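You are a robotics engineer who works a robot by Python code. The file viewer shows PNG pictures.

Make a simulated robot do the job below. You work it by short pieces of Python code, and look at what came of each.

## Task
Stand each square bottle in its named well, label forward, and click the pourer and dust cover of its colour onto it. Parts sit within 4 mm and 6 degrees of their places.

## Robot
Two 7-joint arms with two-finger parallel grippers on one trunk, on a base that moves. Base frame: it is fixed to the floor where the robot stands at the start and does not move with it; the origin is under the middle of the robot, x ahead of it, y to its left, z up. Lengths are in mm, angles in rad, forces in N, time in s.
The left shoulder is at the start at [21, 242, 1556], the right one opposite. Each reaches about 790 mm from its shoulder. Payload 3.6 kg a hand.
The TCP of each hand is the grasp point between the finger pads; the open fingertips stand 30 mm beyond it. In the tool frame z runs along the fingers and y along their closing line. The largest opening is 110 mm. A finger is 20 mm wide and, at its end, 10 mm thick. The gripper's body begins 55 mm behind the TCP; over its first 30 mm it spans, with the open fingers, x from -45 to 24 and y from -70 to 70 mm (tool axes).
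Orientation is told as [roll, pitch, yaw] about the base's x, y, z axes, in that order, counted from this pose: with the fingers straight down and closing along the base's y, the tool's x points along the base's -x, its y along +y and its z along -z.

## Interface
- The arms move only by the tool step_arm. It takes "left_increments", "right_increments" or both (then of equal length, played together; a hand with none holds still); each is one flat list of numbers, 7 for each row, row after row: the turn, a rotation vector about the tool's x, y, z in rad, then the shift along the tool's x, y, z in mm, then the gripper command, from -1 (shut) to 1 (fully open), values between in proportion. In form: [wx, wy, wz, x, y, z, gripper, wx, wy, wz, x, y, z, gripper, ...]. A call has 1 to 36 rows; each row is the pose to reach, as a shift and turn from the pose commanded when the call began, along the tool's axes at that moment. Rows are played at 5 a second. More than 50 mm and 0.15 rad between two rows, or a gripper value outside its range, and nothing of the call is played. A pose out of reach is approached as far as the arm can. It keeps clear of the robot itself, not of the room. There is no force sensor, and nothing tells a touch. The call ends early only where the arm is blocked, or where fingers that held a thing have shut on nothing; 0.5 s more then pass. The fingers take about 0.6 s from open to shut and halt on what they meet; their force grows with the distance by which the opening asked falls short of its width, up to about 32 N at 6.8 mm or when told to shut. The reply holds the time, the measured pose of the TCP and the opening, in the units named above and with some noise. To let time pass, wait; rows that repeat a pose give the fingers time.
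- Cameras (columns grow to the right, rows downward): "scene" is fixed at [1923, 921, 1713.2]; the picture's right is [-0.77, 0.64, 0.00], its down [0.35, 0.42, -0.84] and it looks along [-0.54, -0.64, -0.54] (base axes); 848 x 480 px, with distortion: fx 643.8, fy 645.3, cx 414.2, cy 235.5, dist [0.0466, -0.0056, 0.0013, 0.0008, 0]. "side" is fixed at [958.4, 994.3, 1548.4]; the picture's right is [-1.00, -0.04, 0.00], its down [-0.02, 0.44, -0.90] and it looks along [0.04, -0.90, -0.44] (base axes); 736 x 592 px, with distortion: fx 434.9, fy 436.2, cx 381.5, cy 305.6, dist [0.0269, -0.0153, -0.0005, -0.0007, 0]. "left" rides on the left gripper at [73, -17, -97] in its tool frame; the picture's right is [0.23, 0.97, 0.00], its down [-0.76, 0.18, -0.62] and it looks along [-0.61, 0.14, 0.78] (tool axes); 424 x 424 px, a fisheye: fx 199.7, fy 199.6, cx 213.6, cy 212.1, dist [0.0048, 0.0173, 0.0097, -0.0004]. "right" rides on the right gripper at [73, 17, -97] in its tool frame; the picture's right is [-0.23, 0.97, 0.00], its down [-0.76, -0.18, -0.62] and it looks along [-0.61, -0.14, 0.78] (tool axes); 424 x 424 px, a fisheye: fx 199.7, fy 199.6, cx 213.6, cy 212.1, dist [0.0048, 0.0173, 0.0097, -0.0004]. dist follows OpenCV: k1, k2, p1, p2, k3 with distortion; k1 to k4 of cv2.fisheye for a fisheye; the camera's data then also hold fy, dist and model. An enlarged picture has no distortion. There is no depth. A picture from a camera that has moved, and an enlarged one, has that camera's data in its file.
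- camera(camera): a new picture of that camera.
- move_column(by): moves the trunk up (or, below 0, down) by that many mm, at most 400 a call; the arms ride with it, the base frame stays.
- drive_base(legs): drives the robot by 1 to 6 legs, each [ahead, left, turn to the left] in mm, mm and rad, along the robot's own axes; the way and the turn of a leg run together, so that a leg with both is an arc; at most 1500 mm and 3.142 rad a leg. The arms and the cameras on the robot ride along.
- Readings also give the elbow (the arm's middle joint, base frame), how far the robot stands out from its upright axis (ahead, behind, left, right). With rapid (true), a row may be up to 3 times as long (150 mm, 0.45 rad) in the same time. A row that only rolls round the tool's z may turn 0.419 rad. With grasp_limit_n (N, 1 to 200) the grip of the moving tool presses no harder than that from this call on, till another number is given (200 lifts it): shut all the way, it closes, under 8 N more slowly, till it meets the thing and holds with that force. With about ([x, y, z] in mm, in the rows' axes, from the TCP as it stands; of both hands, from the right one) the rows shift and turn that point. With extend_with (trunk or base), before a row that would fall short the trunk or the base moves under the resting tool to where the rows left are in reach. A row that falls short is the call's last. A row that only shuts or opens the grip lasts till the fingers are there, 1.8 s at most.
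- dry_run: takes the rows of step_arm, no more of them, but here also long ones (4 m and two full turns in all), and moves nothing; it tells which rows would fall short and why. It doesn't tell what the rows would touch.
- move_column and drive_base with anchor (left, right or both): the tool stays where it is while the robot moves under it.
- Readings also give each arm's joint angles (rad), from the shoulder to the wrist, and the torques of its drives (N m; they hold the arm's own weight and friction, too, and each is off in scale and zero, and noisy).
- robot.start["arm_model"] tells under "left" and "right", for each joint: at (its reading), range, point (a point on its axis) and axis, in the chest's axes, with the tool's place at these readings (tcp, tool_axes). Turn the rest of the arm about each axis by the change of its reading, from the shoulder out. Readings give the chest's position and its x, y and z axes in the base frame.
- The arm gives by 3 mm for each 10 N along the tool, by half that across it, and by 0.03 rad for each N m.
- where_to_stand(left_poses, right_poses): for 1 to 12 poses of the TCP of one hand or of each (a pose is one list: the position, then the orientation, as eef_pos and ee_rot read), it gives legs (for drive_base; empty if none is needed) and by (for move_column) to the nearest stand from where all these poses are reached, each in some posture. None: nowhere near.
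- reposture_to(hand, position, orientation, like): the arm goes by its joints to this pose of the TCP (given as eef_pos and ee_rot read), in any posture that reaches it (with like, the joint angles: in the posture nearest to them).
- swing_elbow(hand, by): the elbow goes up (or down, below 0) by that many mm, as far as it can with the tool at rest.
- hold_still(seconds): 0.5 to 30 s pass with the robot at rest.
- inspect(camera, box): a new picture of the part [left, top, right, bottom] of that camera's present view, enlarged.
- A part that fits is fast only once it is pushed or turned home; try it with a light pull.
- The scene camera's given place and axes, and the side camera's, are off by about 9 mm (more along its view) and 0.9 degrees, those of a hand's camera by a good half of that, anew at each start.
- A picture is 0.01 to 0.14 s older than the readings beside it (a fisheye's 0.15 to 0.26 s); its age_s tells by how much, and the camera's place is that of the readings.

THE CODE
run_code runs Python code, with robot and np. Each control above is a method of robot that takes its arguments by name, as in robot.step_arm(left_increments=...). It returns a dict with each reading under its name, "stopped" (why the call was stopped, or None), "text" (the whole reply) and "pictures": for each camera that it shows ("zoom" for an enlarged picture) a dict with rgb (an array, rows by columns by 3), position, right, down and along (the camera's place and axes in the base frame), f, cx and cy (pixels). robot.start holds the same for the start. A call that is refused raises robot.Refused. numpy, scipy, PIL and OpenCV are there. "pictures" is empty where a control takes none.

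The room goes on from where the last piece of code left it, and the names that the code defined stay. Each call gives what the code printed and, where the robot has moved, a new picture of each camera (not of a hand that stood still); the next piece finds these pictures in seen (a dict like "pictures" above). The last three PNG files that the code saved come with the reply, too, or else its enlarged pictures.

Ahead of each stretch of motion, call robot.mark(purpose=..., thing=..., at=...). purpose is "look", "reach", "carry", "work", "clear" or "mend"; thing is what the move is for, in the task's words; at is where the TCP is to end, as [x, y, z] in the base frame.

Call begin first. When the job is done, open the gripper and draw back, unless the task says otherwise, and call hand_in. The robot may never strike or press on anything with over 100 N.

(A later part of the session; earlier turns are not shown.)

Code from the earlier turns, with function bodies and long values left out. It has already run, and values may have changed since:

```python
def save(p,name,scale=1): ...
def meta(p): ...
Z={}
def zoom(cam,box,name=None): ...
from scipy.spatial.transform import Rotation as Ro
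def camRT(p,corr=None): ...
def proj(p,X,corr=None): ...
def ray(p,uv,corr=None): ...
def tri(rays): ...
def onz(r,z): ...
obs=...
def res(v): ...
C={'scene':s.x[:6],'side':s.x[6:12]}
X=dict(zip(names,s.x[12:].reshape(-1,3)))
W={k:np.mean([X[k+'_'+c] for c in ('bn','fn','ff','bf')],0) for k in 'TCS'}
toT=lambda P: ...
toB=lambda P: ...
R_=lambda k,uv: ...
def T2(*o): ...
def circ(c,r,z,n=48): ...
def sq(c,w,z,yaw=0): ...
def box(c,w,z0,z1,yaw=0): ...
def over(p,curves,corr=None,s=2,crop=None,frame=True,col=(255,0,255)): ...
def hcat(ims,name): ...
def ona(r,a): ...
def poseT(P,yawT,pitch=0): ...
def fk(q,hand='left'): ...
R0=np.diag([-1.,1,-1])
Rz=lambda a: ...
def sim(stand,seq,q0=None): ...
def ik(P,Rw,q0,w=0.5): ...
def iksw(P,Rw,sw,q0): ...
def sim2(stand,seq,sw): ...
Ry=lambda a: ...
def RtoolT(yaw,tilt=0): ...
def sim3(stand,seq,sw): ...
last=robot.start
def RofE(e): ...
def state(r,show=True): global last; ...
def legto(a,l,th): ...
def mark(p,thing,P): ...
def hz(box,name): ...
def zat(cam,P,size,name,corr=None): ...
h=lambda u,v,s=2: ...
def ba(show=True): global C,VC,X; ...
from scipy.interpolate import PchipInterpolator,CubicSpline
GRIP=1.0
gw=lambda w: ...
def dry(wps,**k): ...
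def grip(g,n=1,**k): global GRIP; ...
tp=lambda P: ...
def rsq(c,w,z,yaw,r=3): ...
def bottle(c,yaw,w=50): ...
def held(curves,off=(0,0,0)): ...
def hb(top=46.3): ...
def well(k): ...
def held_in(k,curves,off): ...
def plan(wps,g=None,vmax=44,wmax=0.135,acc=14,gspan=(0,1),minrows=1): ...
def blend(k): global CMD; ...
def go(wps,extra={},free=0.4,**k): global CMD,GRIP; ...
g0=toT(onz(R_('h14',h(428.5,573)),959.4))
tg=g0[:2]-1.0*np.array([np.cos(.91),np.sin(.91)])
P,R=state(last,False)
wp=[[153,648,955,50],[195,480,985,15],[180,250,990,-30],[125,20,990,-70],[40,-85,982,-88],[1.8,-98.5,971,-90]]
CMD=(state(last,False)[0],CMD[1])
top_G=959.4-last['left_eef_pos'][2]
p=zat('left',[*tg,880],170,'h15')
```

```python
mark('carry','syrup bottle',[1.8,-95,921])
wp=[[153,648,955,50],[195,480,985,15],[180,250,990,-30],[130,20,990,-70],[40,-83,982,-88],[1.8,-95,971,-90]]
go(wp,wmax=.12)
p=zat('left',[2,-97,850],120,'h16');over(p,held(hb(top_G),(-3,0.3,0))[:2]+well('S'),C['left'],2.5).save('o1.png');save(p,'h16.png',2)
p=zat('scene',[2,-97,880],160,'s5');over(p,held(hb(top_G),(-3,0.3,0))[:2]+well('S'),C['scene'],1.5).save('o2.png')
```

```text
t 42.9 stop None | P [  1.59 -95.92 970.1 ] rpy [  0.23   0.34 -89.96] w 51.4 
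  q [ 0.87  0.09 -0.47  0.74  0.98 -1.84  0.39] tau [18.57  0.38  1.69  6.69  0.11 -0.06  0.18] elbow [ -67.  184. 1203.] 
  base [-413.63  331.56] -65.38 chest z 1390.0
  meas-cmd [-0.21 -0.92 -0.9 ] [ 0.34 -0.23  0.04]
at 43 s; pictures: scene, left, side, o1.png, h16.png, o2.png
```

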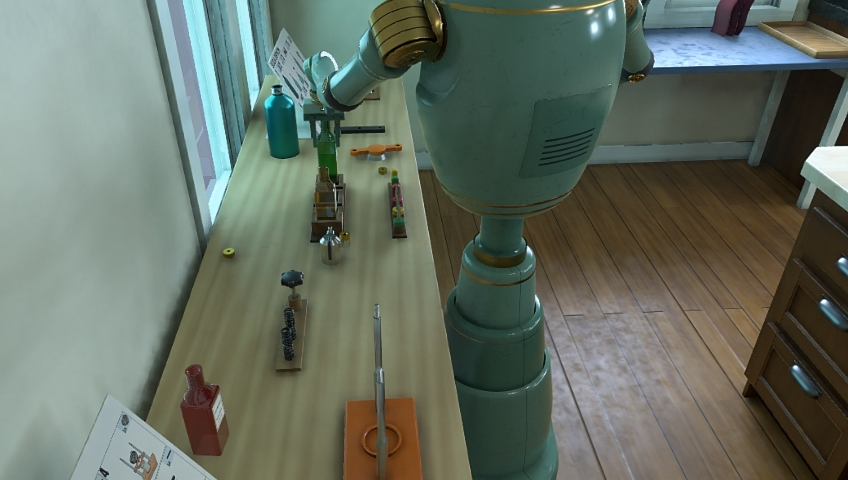

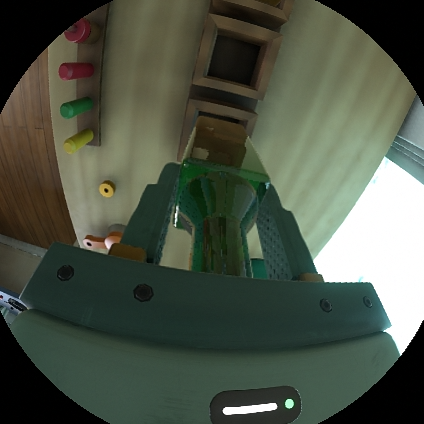

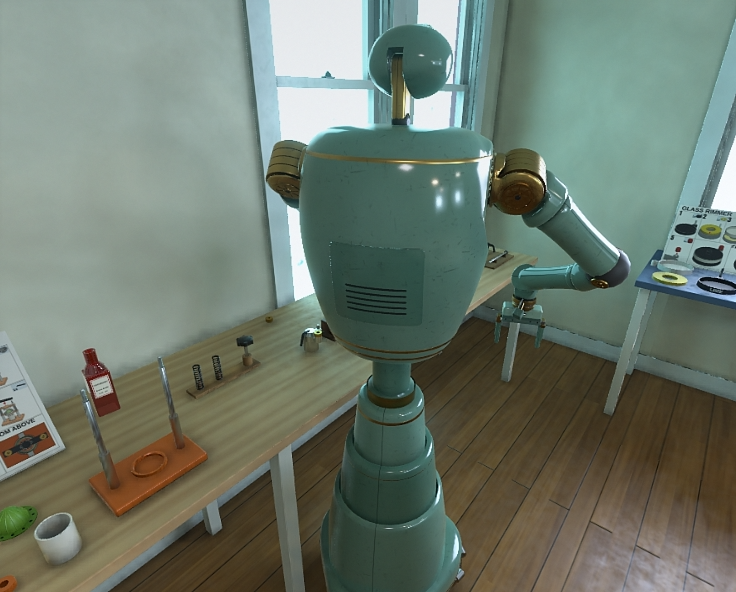

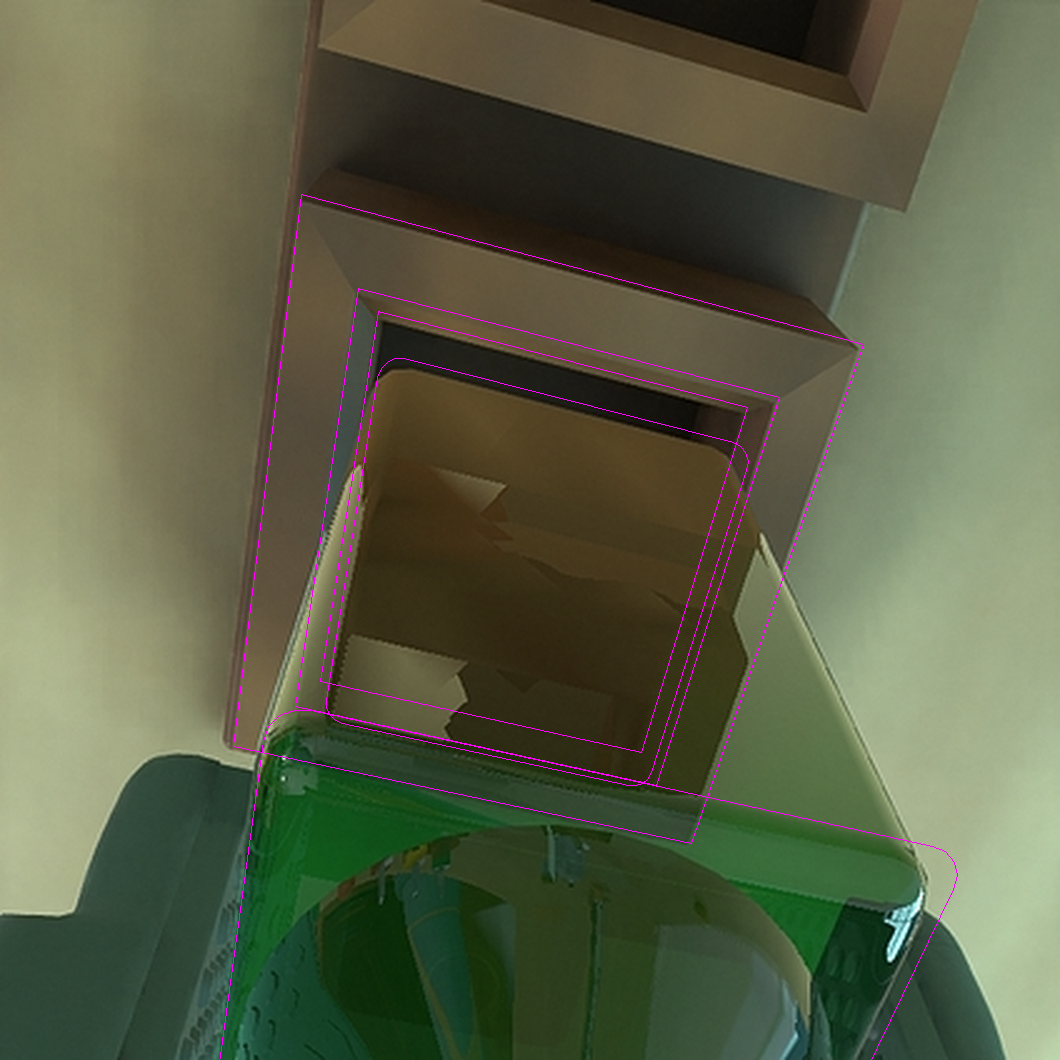

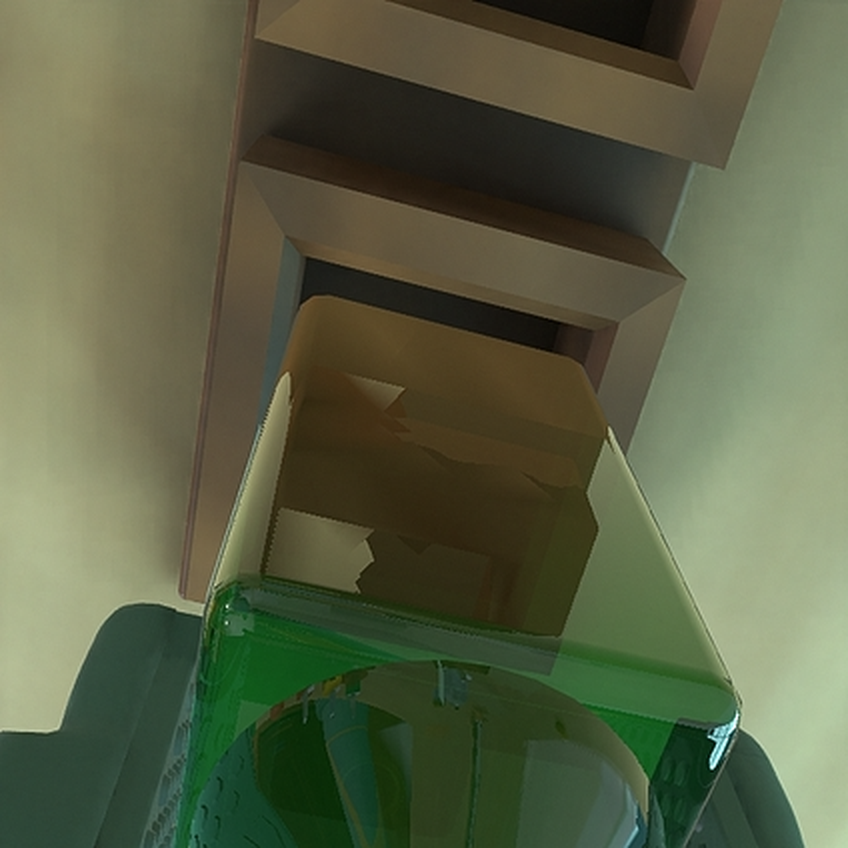

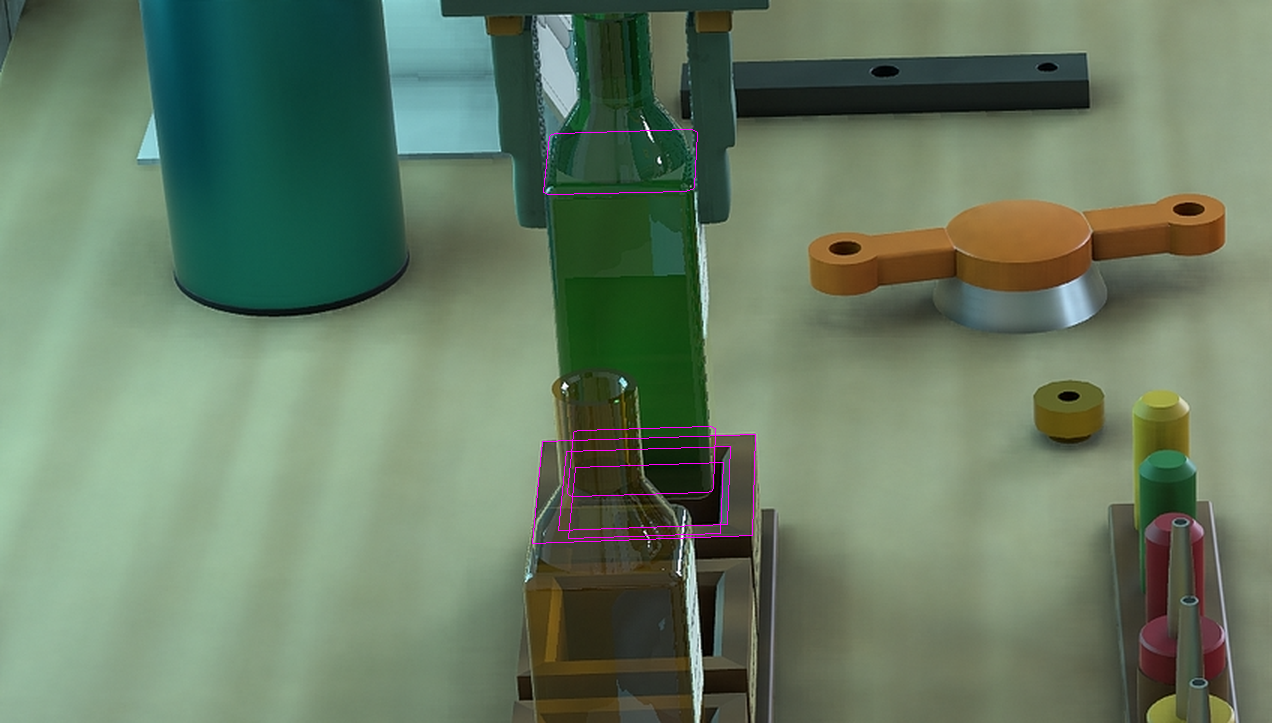

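```python
for n,k,uv in [('S_fn','h16',(240,159)),('S_bn','h16',(686,279)),('C_ff','h16',(255,38)),('C_bf','h16',(724,170))]: obs[n].append((k,h(*uv)))
p=hz([40,55,185,200],'h17');save(p,'h17.png',2.5)
wp=[[2.0,-93.8,962,-90],[2.0,-93.8,920.5,-90]]
dry(wp,vmax=12,acc=5)
go(wp,vmax=12,acc=5,free=0)
p=zat('left',[2,-97,850],140,'h18');over(p,well('S'),C['left'],2).save('o1.png')
```

```text
7 rows
every row is in reach
t 44.6 stop None | P [  3.98 -94.1  923.  ] rpy [  0.06  -0.11 -90.02] w 51.4 
  q [ 0.92  0.04 -0.52  0.46  0.9  -1.55  0.21] tau [19.19  0.01  1.01  6.02 -0.07  0.02  0.13] elbow [ -75.  165. 1214.] 
  base [-413.63  331.56] -65.38 chest z 1390.0
  meas-cmd [ 1.98 -0.3   2.5 ] [-0.11 -0.06 -0.02]
at 45 s; pictures: scene, left, side, h17.png, o1.png
```

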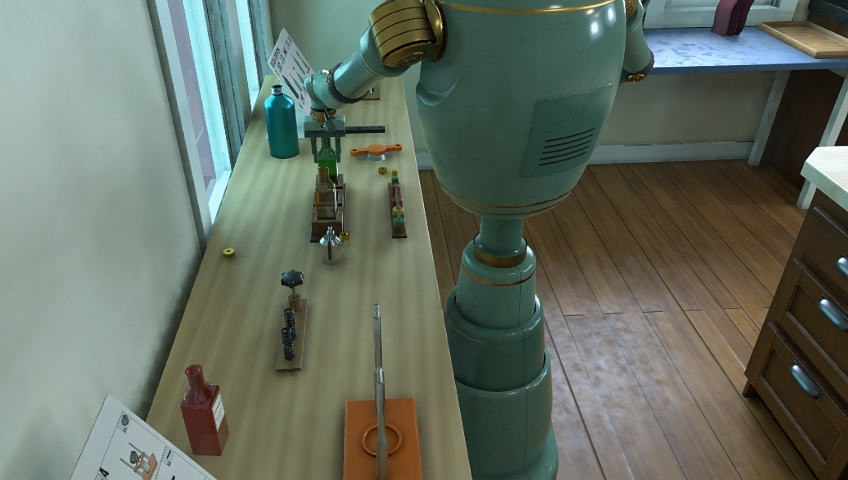

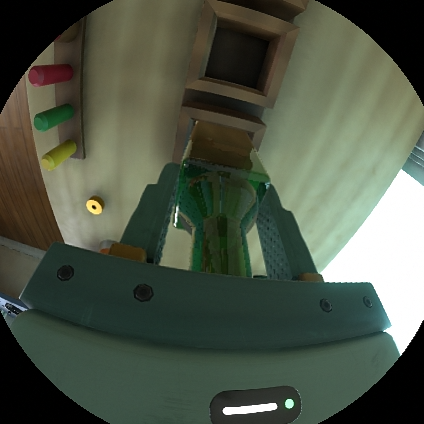

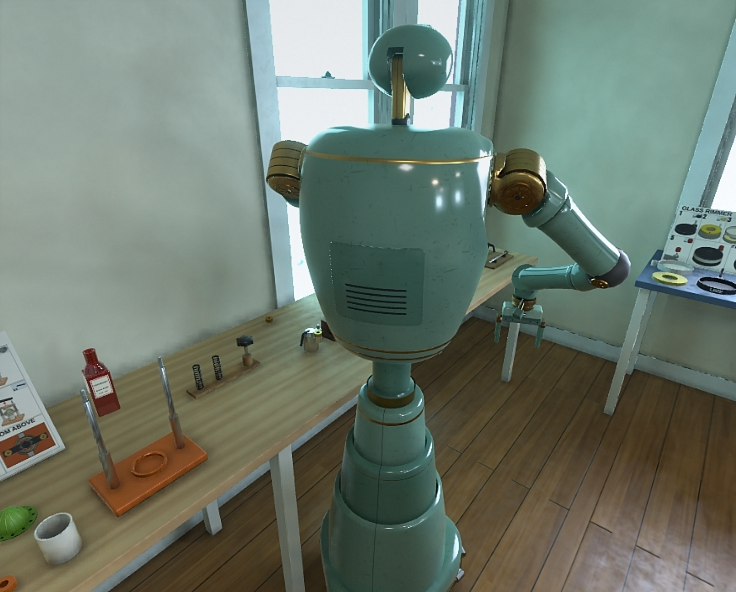

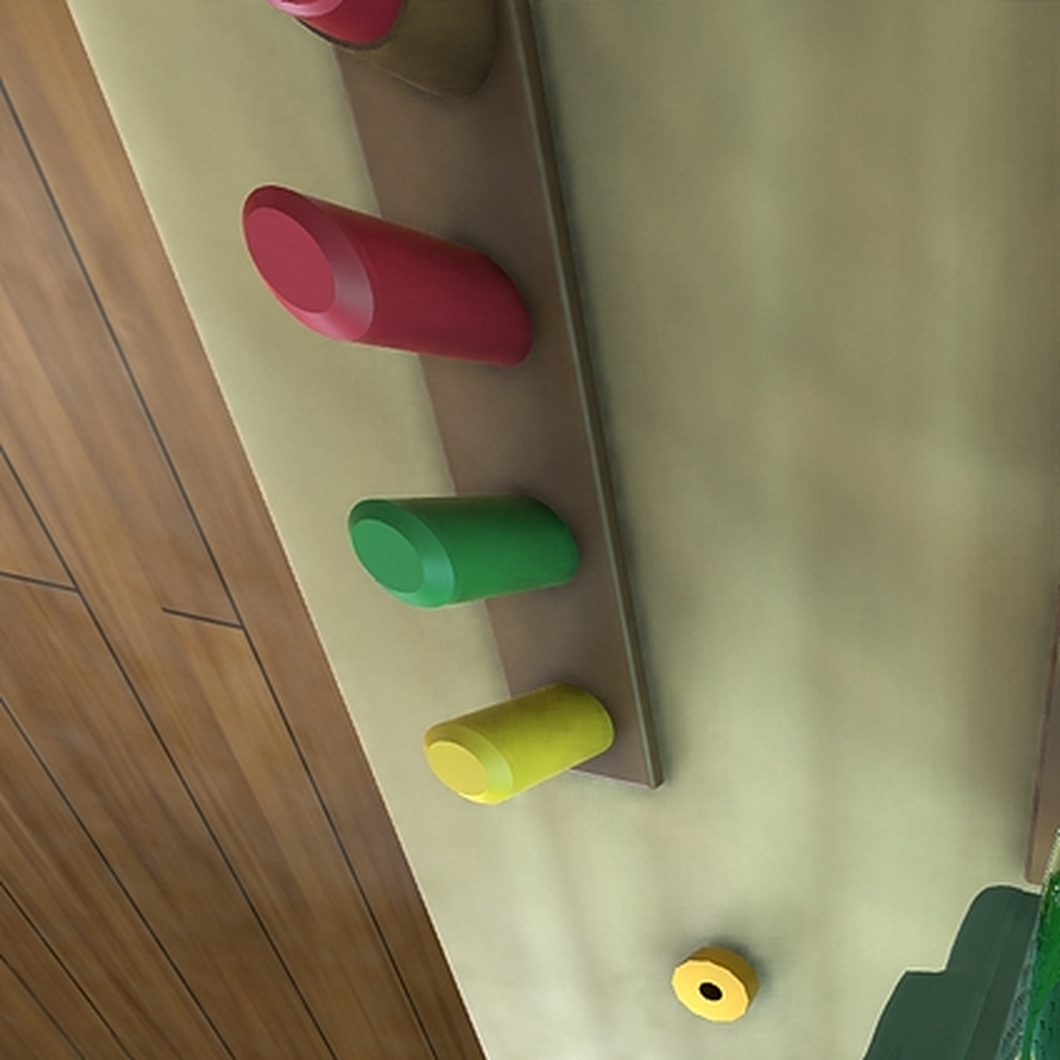

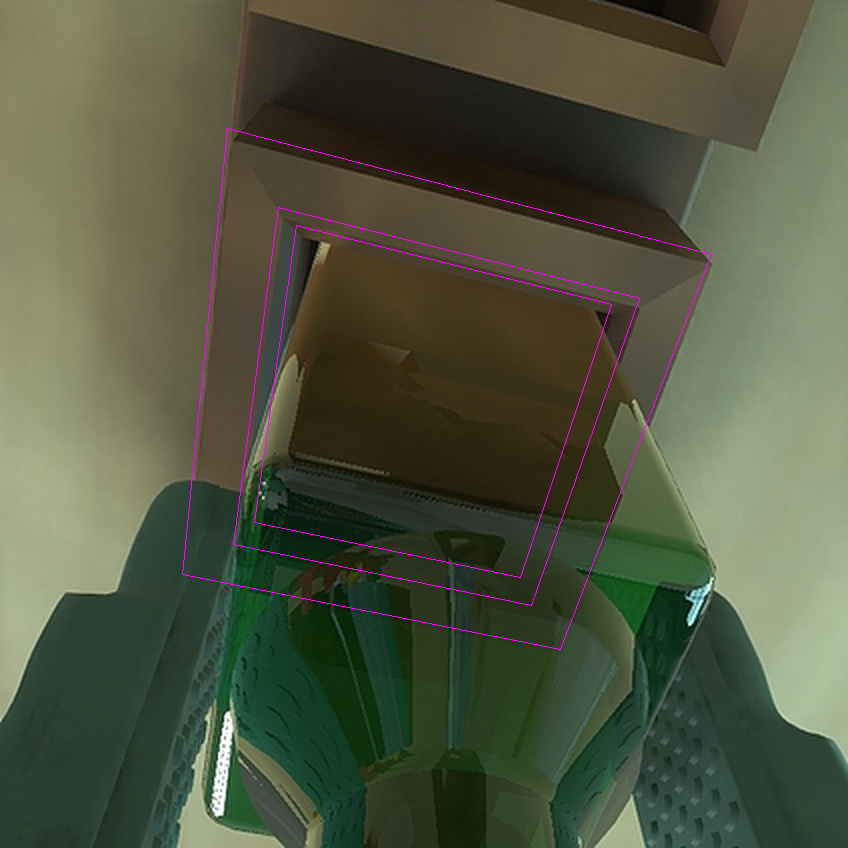

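```python
for n,k,uv in [('cr','h17',(290,256)),('cg','h17',(387,556)),('cy','h17',(457,768)),('nut1','h17',(710,991))]: obs[n].append((k,h(*uv,2.5)))
go([[1.2,-93.8,918.5,-90]],free=0)
mark('clear','syrup bottle',[2,-94,1012])
grip(gw(80));blend(0.5)
print('card',T2(('side',(6,333)),('scene',(109,394))),toT(onz(R_('side',(66,449)),779.5)))
wp=[[2,-94,975,-90],[8,-88,1012,-90],[160,170,1014,-92],[215,470,1008,-95],[181,782.3,1003,-97]]
pts=dry(wp+[[181,782.3,913,-97]]);print(pts[:8])
```

```text
t 45.1 stop None | P [  2.54 -92.92 920.9 ] rpy [  0.11  -0.11 -89.96] w 51.4 
  q [ 0.93  0.04 -0.53  0.44  0.89 -1.53  0.21] tau [18.04 -1.02  0.77  4.93  0.08  0.21  0.16] elbow [ -77.  165. 1215.] 
  base [-413.57  331.48] -65.38 chest z 1390.0
  meas-cmd [1.34 0.88 2.4 ] [-0.11 -0.11  0.04]
t 45.6 stop None | P [  0.8  -95.13 919.9 ] rpy [  0.11   0.   -90.02] w 79.7 
  q [ 0.94  0.03 -0.53  0.41  0.89 -1.51  0.19] tau [17.53  0.2   0.73  5.32  0.03  0.04  0.19] elbow [ -77.  165. 1218.] 
  base [-413.63  331.56] -65.38 chest z 1390.0
  meas-cmd [-0.4  -1.33  1.4 ] [-0.   -0.11 -0.02]
card (array([ 255.98,  905.95, 1039.75]), [1.78, 1.78]) [106.19 907.24 779.5 ]
28 rows
every row is in reach
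[[   1.03  -94.45  929.    -90.01    0.      0.04]
 [   1.37  -94.3   952.78  -90.      0.      0.01]
 [   3.19  -92.94  990.47  -90.      0.      0.  ]
 [  21.28  -71.93 1012.66  -90.07    0.      0.  ]
 [  47.34  -36.52 1013.25  -90.3     0.      0.  ]
 [  72.08   -0.16 1013.57  -90.58    0.      0.  ]
 [  95.62   37.   1013.77  -90.88    0.      0.  ]
 [ 117.73   75.01 1013.9   -91.19    0.      0.  ]]
at 46 s; pictures: scene, left, side
```

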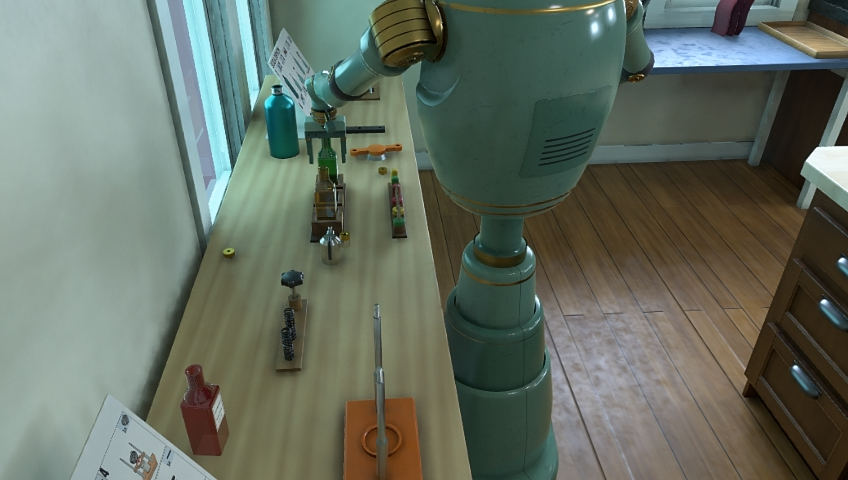

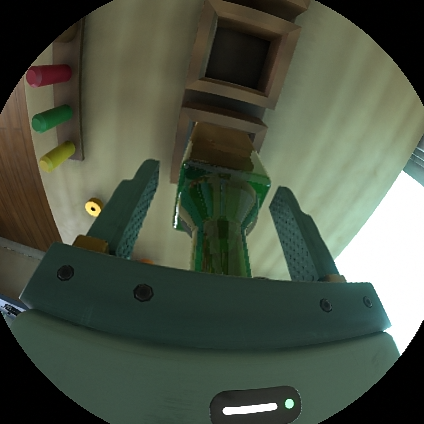

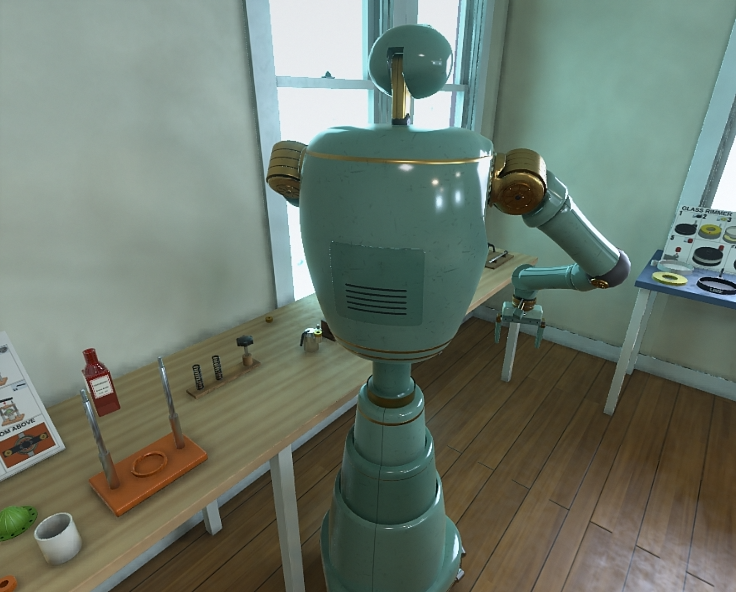

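```python
mark('reach','cranberry bottle',[181,782.3,913])
go(wp)
p=zat('left',toT(X['bR'])-[0,0,35],130,'h19');over(p,bottle([181,782.3,959.4],-7,51),C['left'],2.5).save('o1.png');save(p,'h19.png',2)
```

```text
t 51.8 stop None | P [ 183.39  782.98 1000.6 ] rpy [ -0.23  -0.06 -96.9 ] w 79.7 
  q [-0.78  0.62  1.53  0.91  1.41 -1.84 -1.55] tau [-8.39 10.68  3.36  4.49  0.    0.03  0.16] elbow [ -68.  642. 1222.] 
  base [-413.63  331.56] -65.38 chest z 1390.7
  meas-cmd [ 2.39  0.68 -2.4 ] [-0.03  0.23  0.1 ]
at 52 s; pictures: scene, left, side, o1.png, h19.png
```

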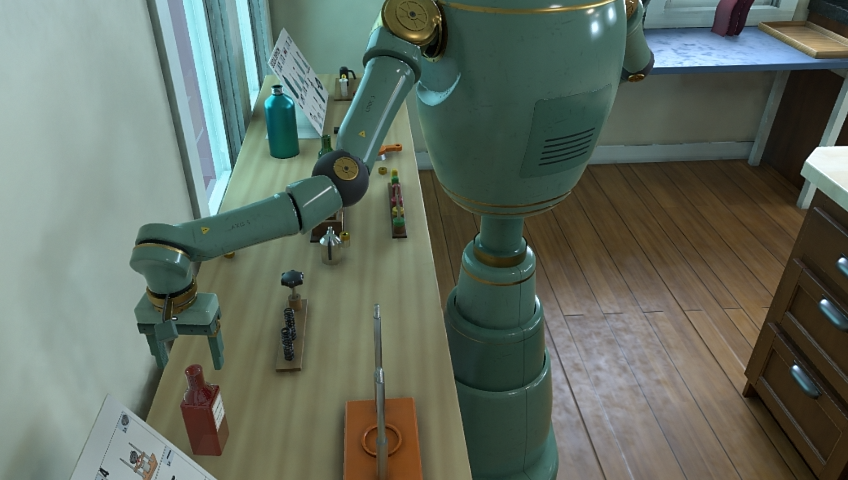

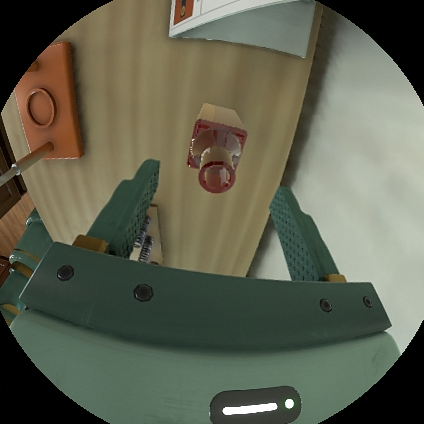

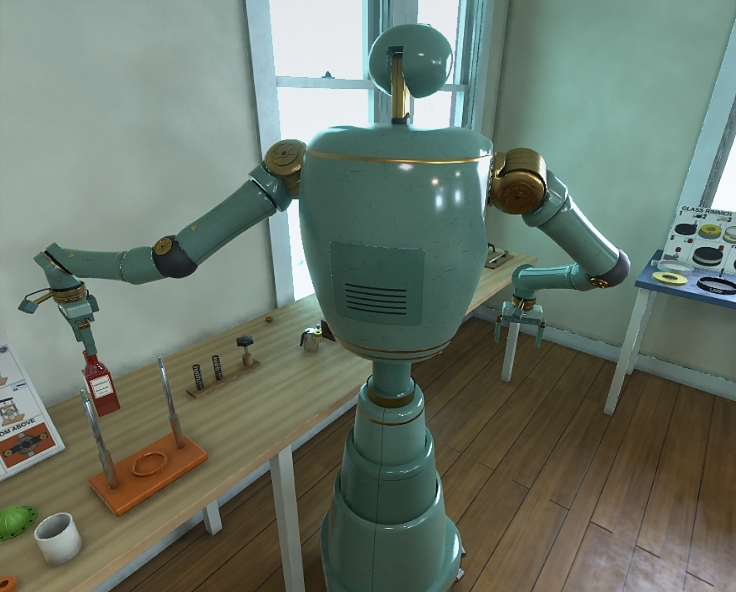

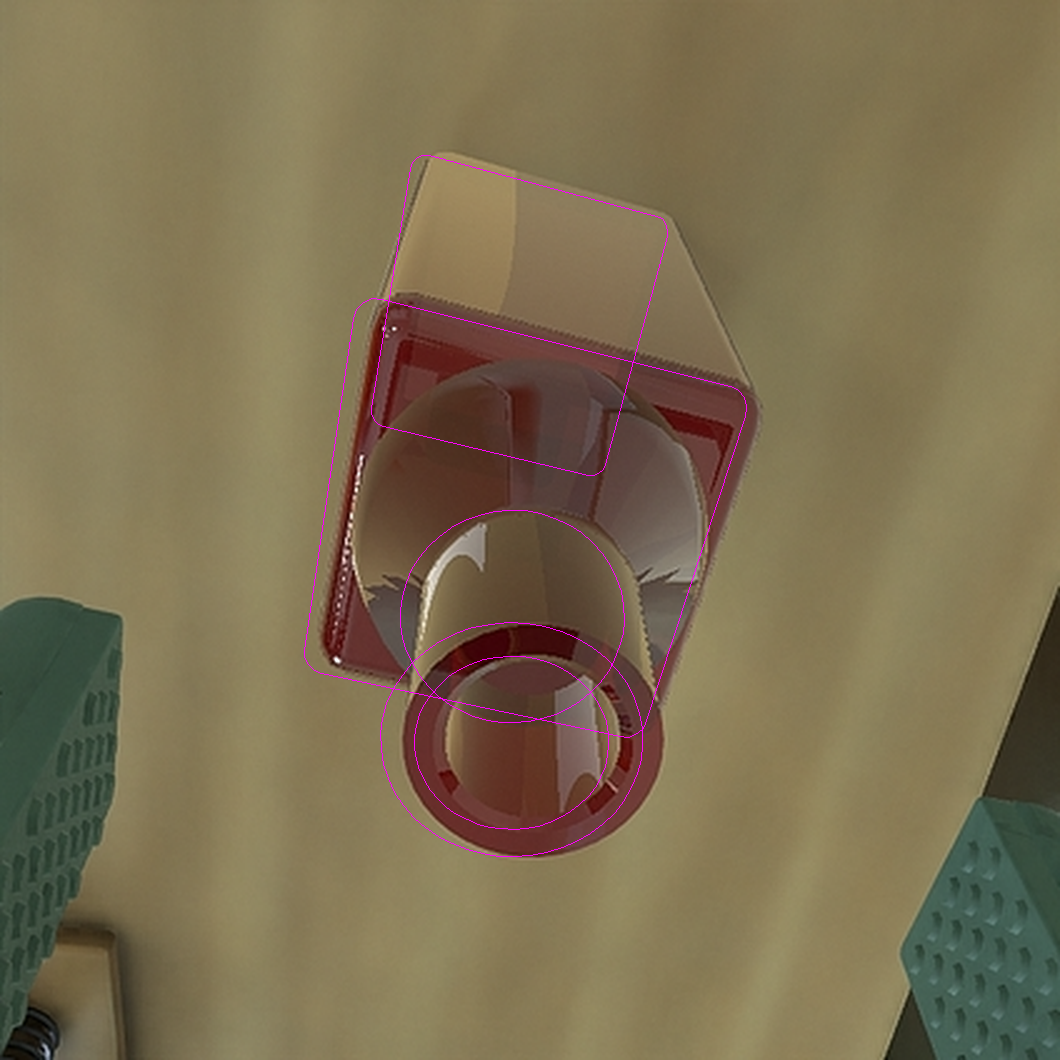

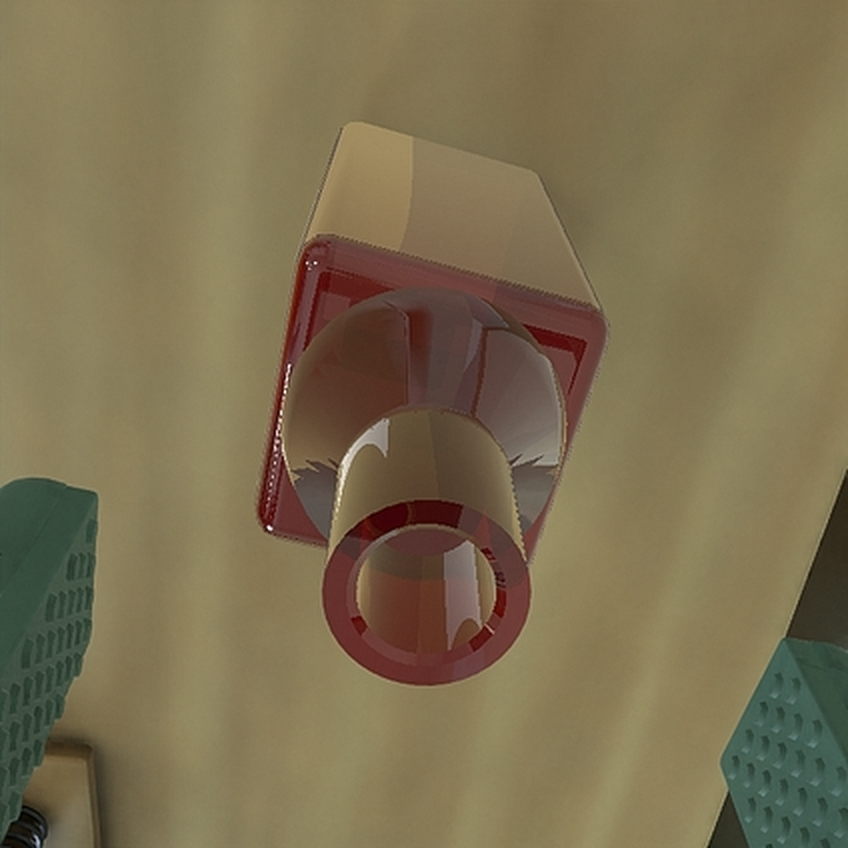

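```python
obs['bR'].append(('h19',h(426.5,592)))
r0=toT(onz(R_('h19',h(426.5,592)),959.4));print(r0)
go([[r0[0]-0.5,r0[1],914,-97.7]],g=gw(72),vmax=30,acc=10)
P,R=state(last,False)
if abs(P[0]-r0[0])<2.5 and abs(P[1]-r0[1])<4 and abs(P[2]-913)<4: grip(-1)
top_R=959.4-last['left_eef_pos'][2]
p=zat('left',[*r0[:2],880],170,'h20');over(p,held(hb(top_R),(0,0.3,0)),C['left'],2).save('o1.png')
wp=[[184,776,955,-97],[200,560,985,-95],[180,250,990,-92],[125,50,990,-90],[60,0,982,-90],[1.9,-3,971,-90]]
print(dry(wp,vmax=40))
```

```text
[183.12 783.28 959.4 ]
t 53.5 stop None | P [182.45 782.92 912.9 ] rpy [ -0.29   0.06 -97.47] w 71.5 
  q [-0.61  0.79  1.4   0.35  1.24 -1.41 -1.95] tau [-7.59 12.73  1.33  3.8  -0.03  0.01  0.21] elbow [ -11.  610. 1228.] 
  base [-413.63  331.56] -65.38 chest z 1390.7
  meas-cmd [-0.17 -0.36 -1.1 ] [0.09 0.28 0.23]
t 54.5 stop None | P [182.82 782.57 912.7 ] rpy [ -0.11  -0.06 -97.93] w 51.7 
  q [-0.62  0.78  1.4   0.37  1.24 -1.42 -1.94] tau [-7.4  13.65  1.81  4.29  0.01  0.17  0.14] elbow [ -11.  608. 1229.] 
  base [-413.57  331.48] -65.38 chest z 1390.7
26 rows
every row is in reach
[[182.79 782.55 923.21 -97.48  -0.02  -0.09]
 [183.46 779.17 946.44 -97.18  -0.    -0.02]
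 [187.15 751.   966.73 -96.5    0.     0.  ]
 [191.04 712.43 974.14 -96.12   0.     0.  ]
 [194.41 673.33 978.6  -95.83   0.     0.  ]
 [197.21 634.05 981.62 -95.56   0.     0.  ]
 [199.25 594.67 983.72 -95.29   0.     0.  ]
 [199.99 555.21 985.14 -94.95   0.     0.  ]
 [199.48 515.73 986.26 -94.58   0.     0.  ]
 [198.2  476.27 987.25 -94.2    0.     0.  ]
 [196.25 436.83 988.09 -93.82   0.     0.  ]
 [193.69 397.43 988.79 -93.44   0.     0.  ]
 [190.62 358.06 989.33 -93.06   0.     0.  ]
 [187.08 318.72 989.73 -92.67   0.     0.  ]
 [183.16 279.42 989.95 -92.29   0.     0.  ]
 [178.85 240.16 990.   -91.9    0.     0.  ]
 [173.09 201.09 990.   -91.45   0.     0.  ]
 [165.4  162.36 990.   -90.98   0.     0.  ]
 [155.48 124.13 990.   -90.53   0.     0.  ]
 [142.69  86.78 990.   -90.17   0.     0.  ]
 [125.69  51.17 990.   -90.     0.     0.  ]
 [100.34  21.2  987.75 -90.     0.     0.  ]
 [ 66.9    1.33 983.02 -90.     0.     0.  ]
 [ 31.68  -2.19 977.07 -90.     0.     0.  ]
 [ 10.02  -2.94 972.7  -90.     0.     0.  ]
 [  1.9   -3.   971.   -90.     0.     0.  ]]
at 55 s; pictures: scene, left, side, o1.png
```

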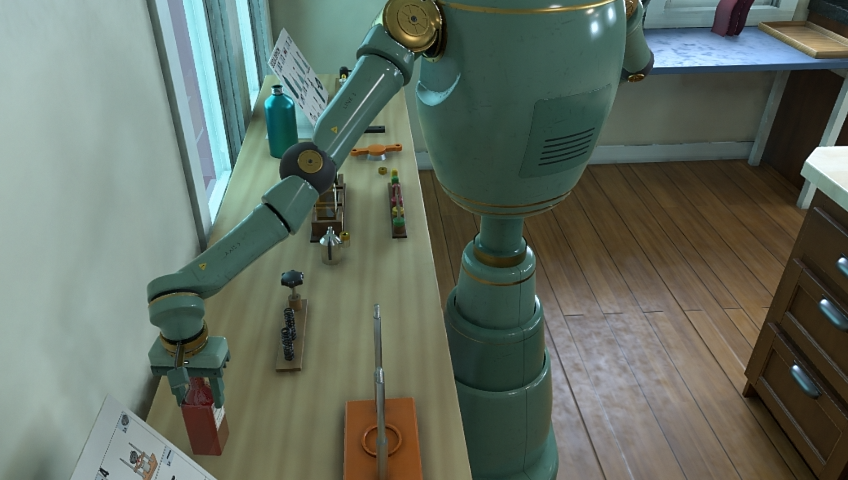

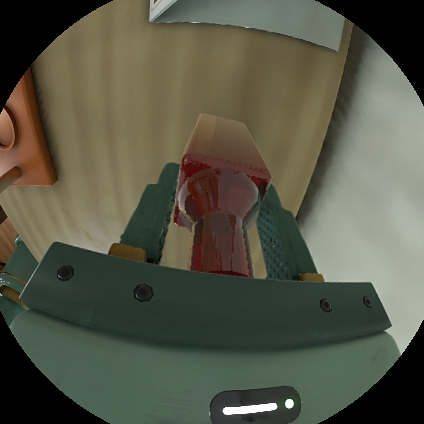

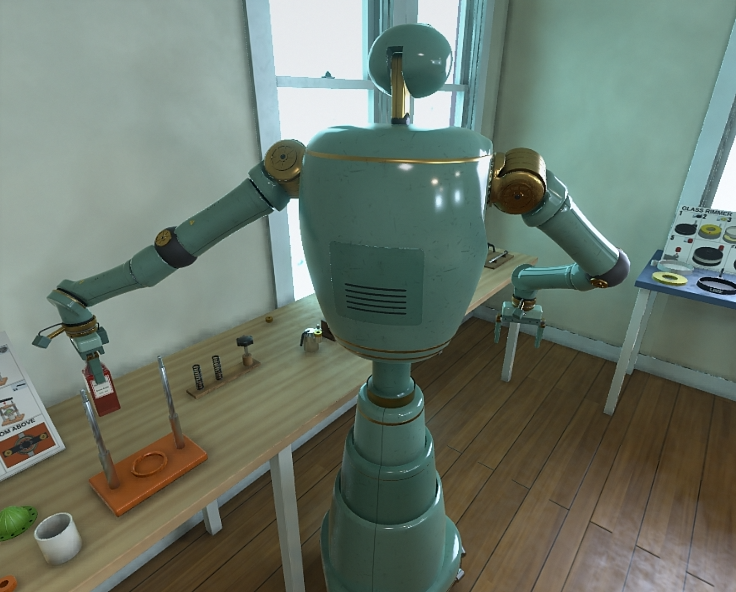

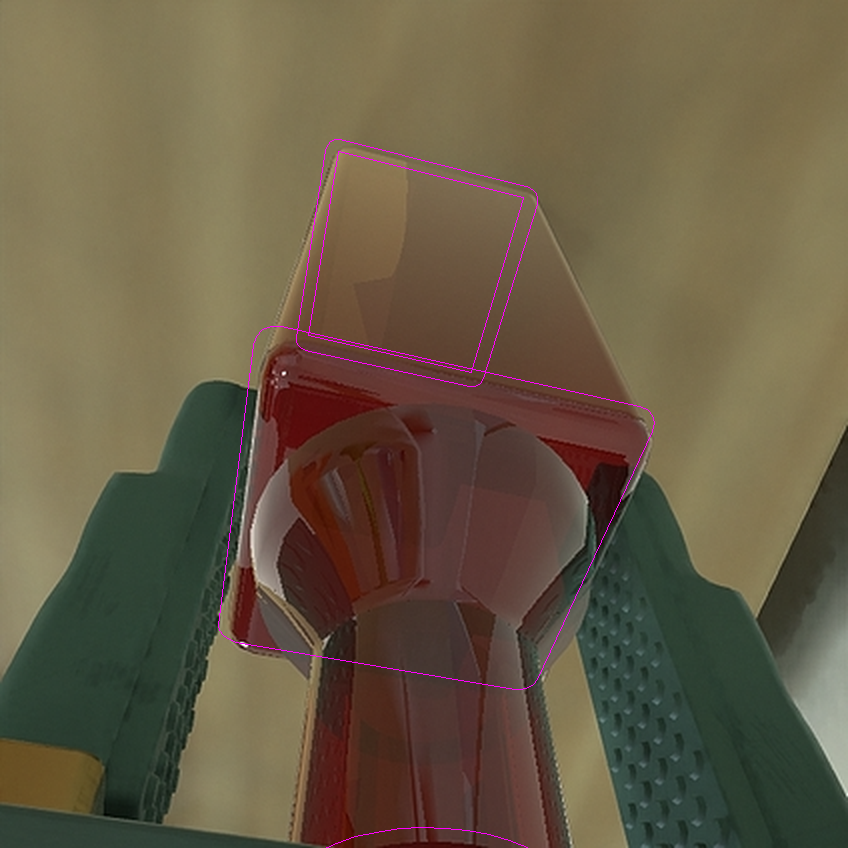

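```python
mark('carry','cranberry bottle',[1.3,-1.7,921])
wp[-1]=[1.3,-1.7,971,-90]
go(wp,vmax=40)
p=zat('left',[2,-2,850],120,'h21');over(p,held(hb(top_R),(-1.3,0.6,0))[:2]+well('C'),C['left'],2.5).save('o1.png')
print(held([np.array([[0,0,top_R-180.]])],(-1.3,0.6,0)),toT(W['C']))
```

```text
t 60.1 stop None | P [ -1.86  -1.7  972.9 ] rpy [ -0.06  -0.06 -90.31] w 51.7 
  q [ 0.47  0.11 -0.16  1.39  1.   -2.28  0.53] tau [15.2   0.46  0.98  6.68  0.1  -0.02  0.13] elbow [ -89.  271. 1120.] 
  base [-413.57  331.48] -65.38 chest z 1390.3
  meas-cmd [-3.16 -0.    1.9 ] [-0.06  0.06 -0.31]
[array([[ -1.4 ,  -3.14, 839.6 ]])] [  1.86  -2.38 829.25]
at 60 s; pictures: scene, left, side, o1.png
```

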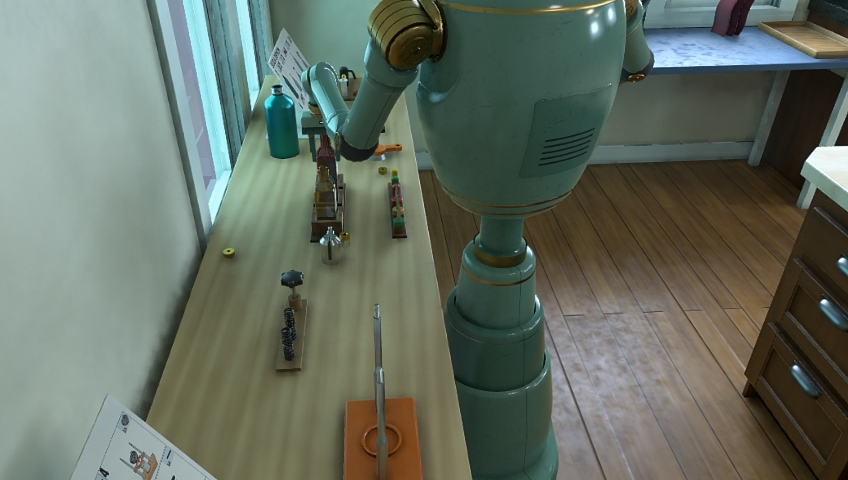

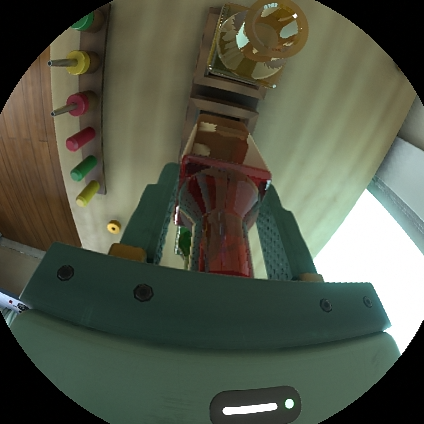

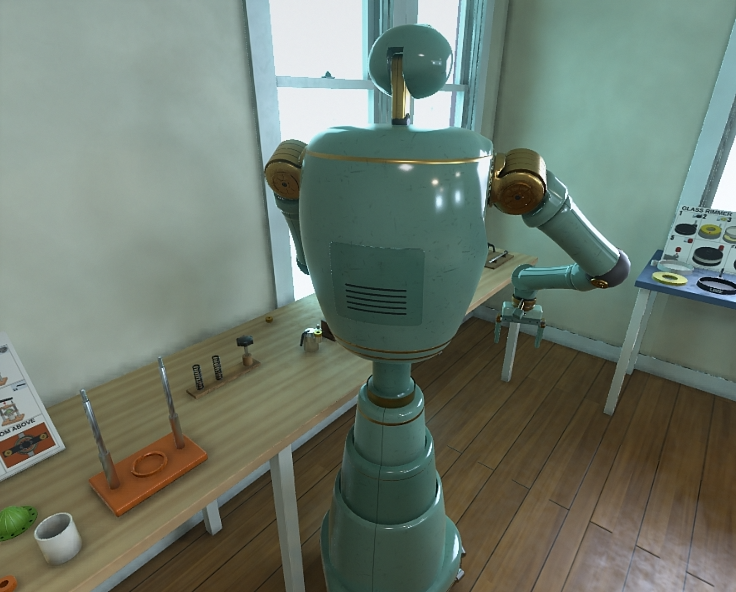

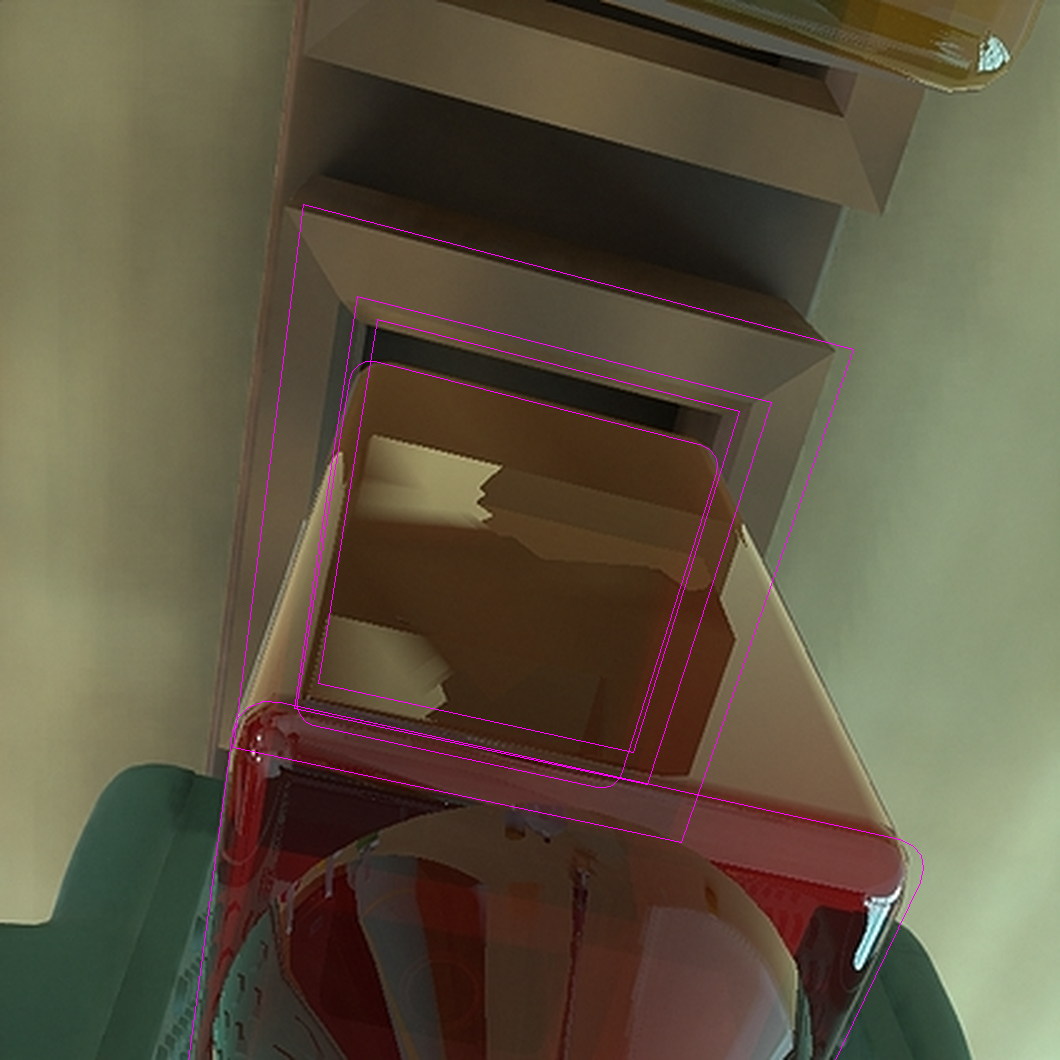

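```python
import time
time.sleep(0.4)
p=zat('left',[2,-2,850],120,'h22');over(p,held(hb(top_R),(-1.3,0.6,0))[:2]+well('C'),C['left'],2.5,(60,40,400,300)).save('o1.png');print(p['position'],Z['h21']['position'],p['age_s'])
```

```text
[1140.  -363.6 1069.1] [1140.  -363.6 1069.1] 0.215
at 60 s; pictures: o1.png
```

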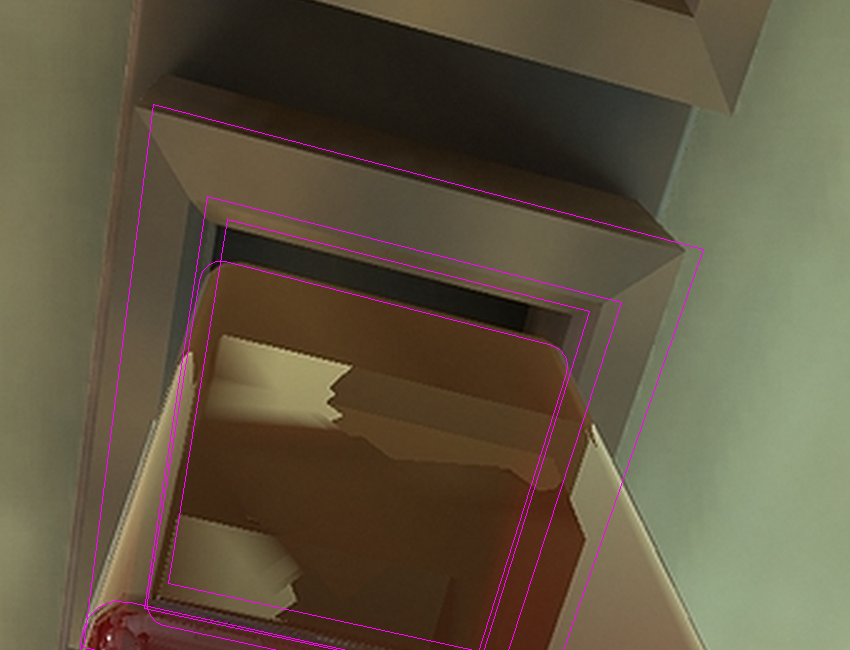

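```python
go([[0.8,-1.7,962,-90],[0.8,-1.7,919,-90]],vmax=12,acc=5,free=0)
p=zat('left',[2,-2,850],140,'h23');over(p,well('C'),C['left'],2).save('o1.png')
ba()
```

```text
t 61.7 stop None | P [  1.    -1.76 921.2 ] rpy [ -0.06  -0.17 -90.31] w 51.7 
  q [ 0.47  0.15 -0.23  1.23  0.9  -2.    0.39] tau [12.02  0.79  0.53  5.72  0.05 -0.05  0.15] elbow [ -79.  275. 1123.] 
  base [-413.57  331.48] -65.38 chest z 1390.4
  meas-cmd [ 0.2  -0.06  2.2 ] [-0.17  0.06 -0.31]
cost 46.0906395396314 n 291 max 2.7114109564197784
scene [-0.03 -0.06 -0.34] [-9.88 -2.32  0.06]
side [ 0.1   0.15 -0.78] [4.26 3.46 0.17]
left [ 0.1  -0.21  0.11] [-2.66 -2.19 13.74]
 view [-0.02  0.05 -0.01] [ 0.37  0.1  -0.4 ]
 view [-0.06 -0.08 -0.02] [-0.93 -0.07  0.12]
 view [0.01 0.03 0.  ] [ 0.2  -0.12 -0.11]
 view [ 0.05 -0.04  0.02] [-0.06 -0.4  -0.36]
 view [0.13 0.01 0.01] [ 0.17 -0.74 -0.63]
 view [-0.04 -0.03 -0.  ] [-0.42  0.54  0.13]
 view [ 0.01 -0.02 -0.  ] [-0.27 -0.09 -0.01]
T [  1.91  92.06 829.12]
C [  1.7   -2.71 829.12]
S [  1.7  -97.72 829.03]
pg [-187.7   122.45  867.35]
py [-187.83   67.45  867.3 ]
pr [-187.97   12.44  867.19]
cr [-188.13  -37.14  840.53]
cg [-188.12  -85.3   840.36]
cy [-188.25 -133.21  840.25]
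bR [182.69 783.08 958.89]
bG [150.7  653.64 959.02]
bY [244.93 343.98 959.24]
nut1 [-156.45 -224.97  795.67]
nut2 [245.38 198.3  795.55]
nut3 [-47.93 231.02 854.32]
at 62 s; pictures: scene, left, side, o1.png
```

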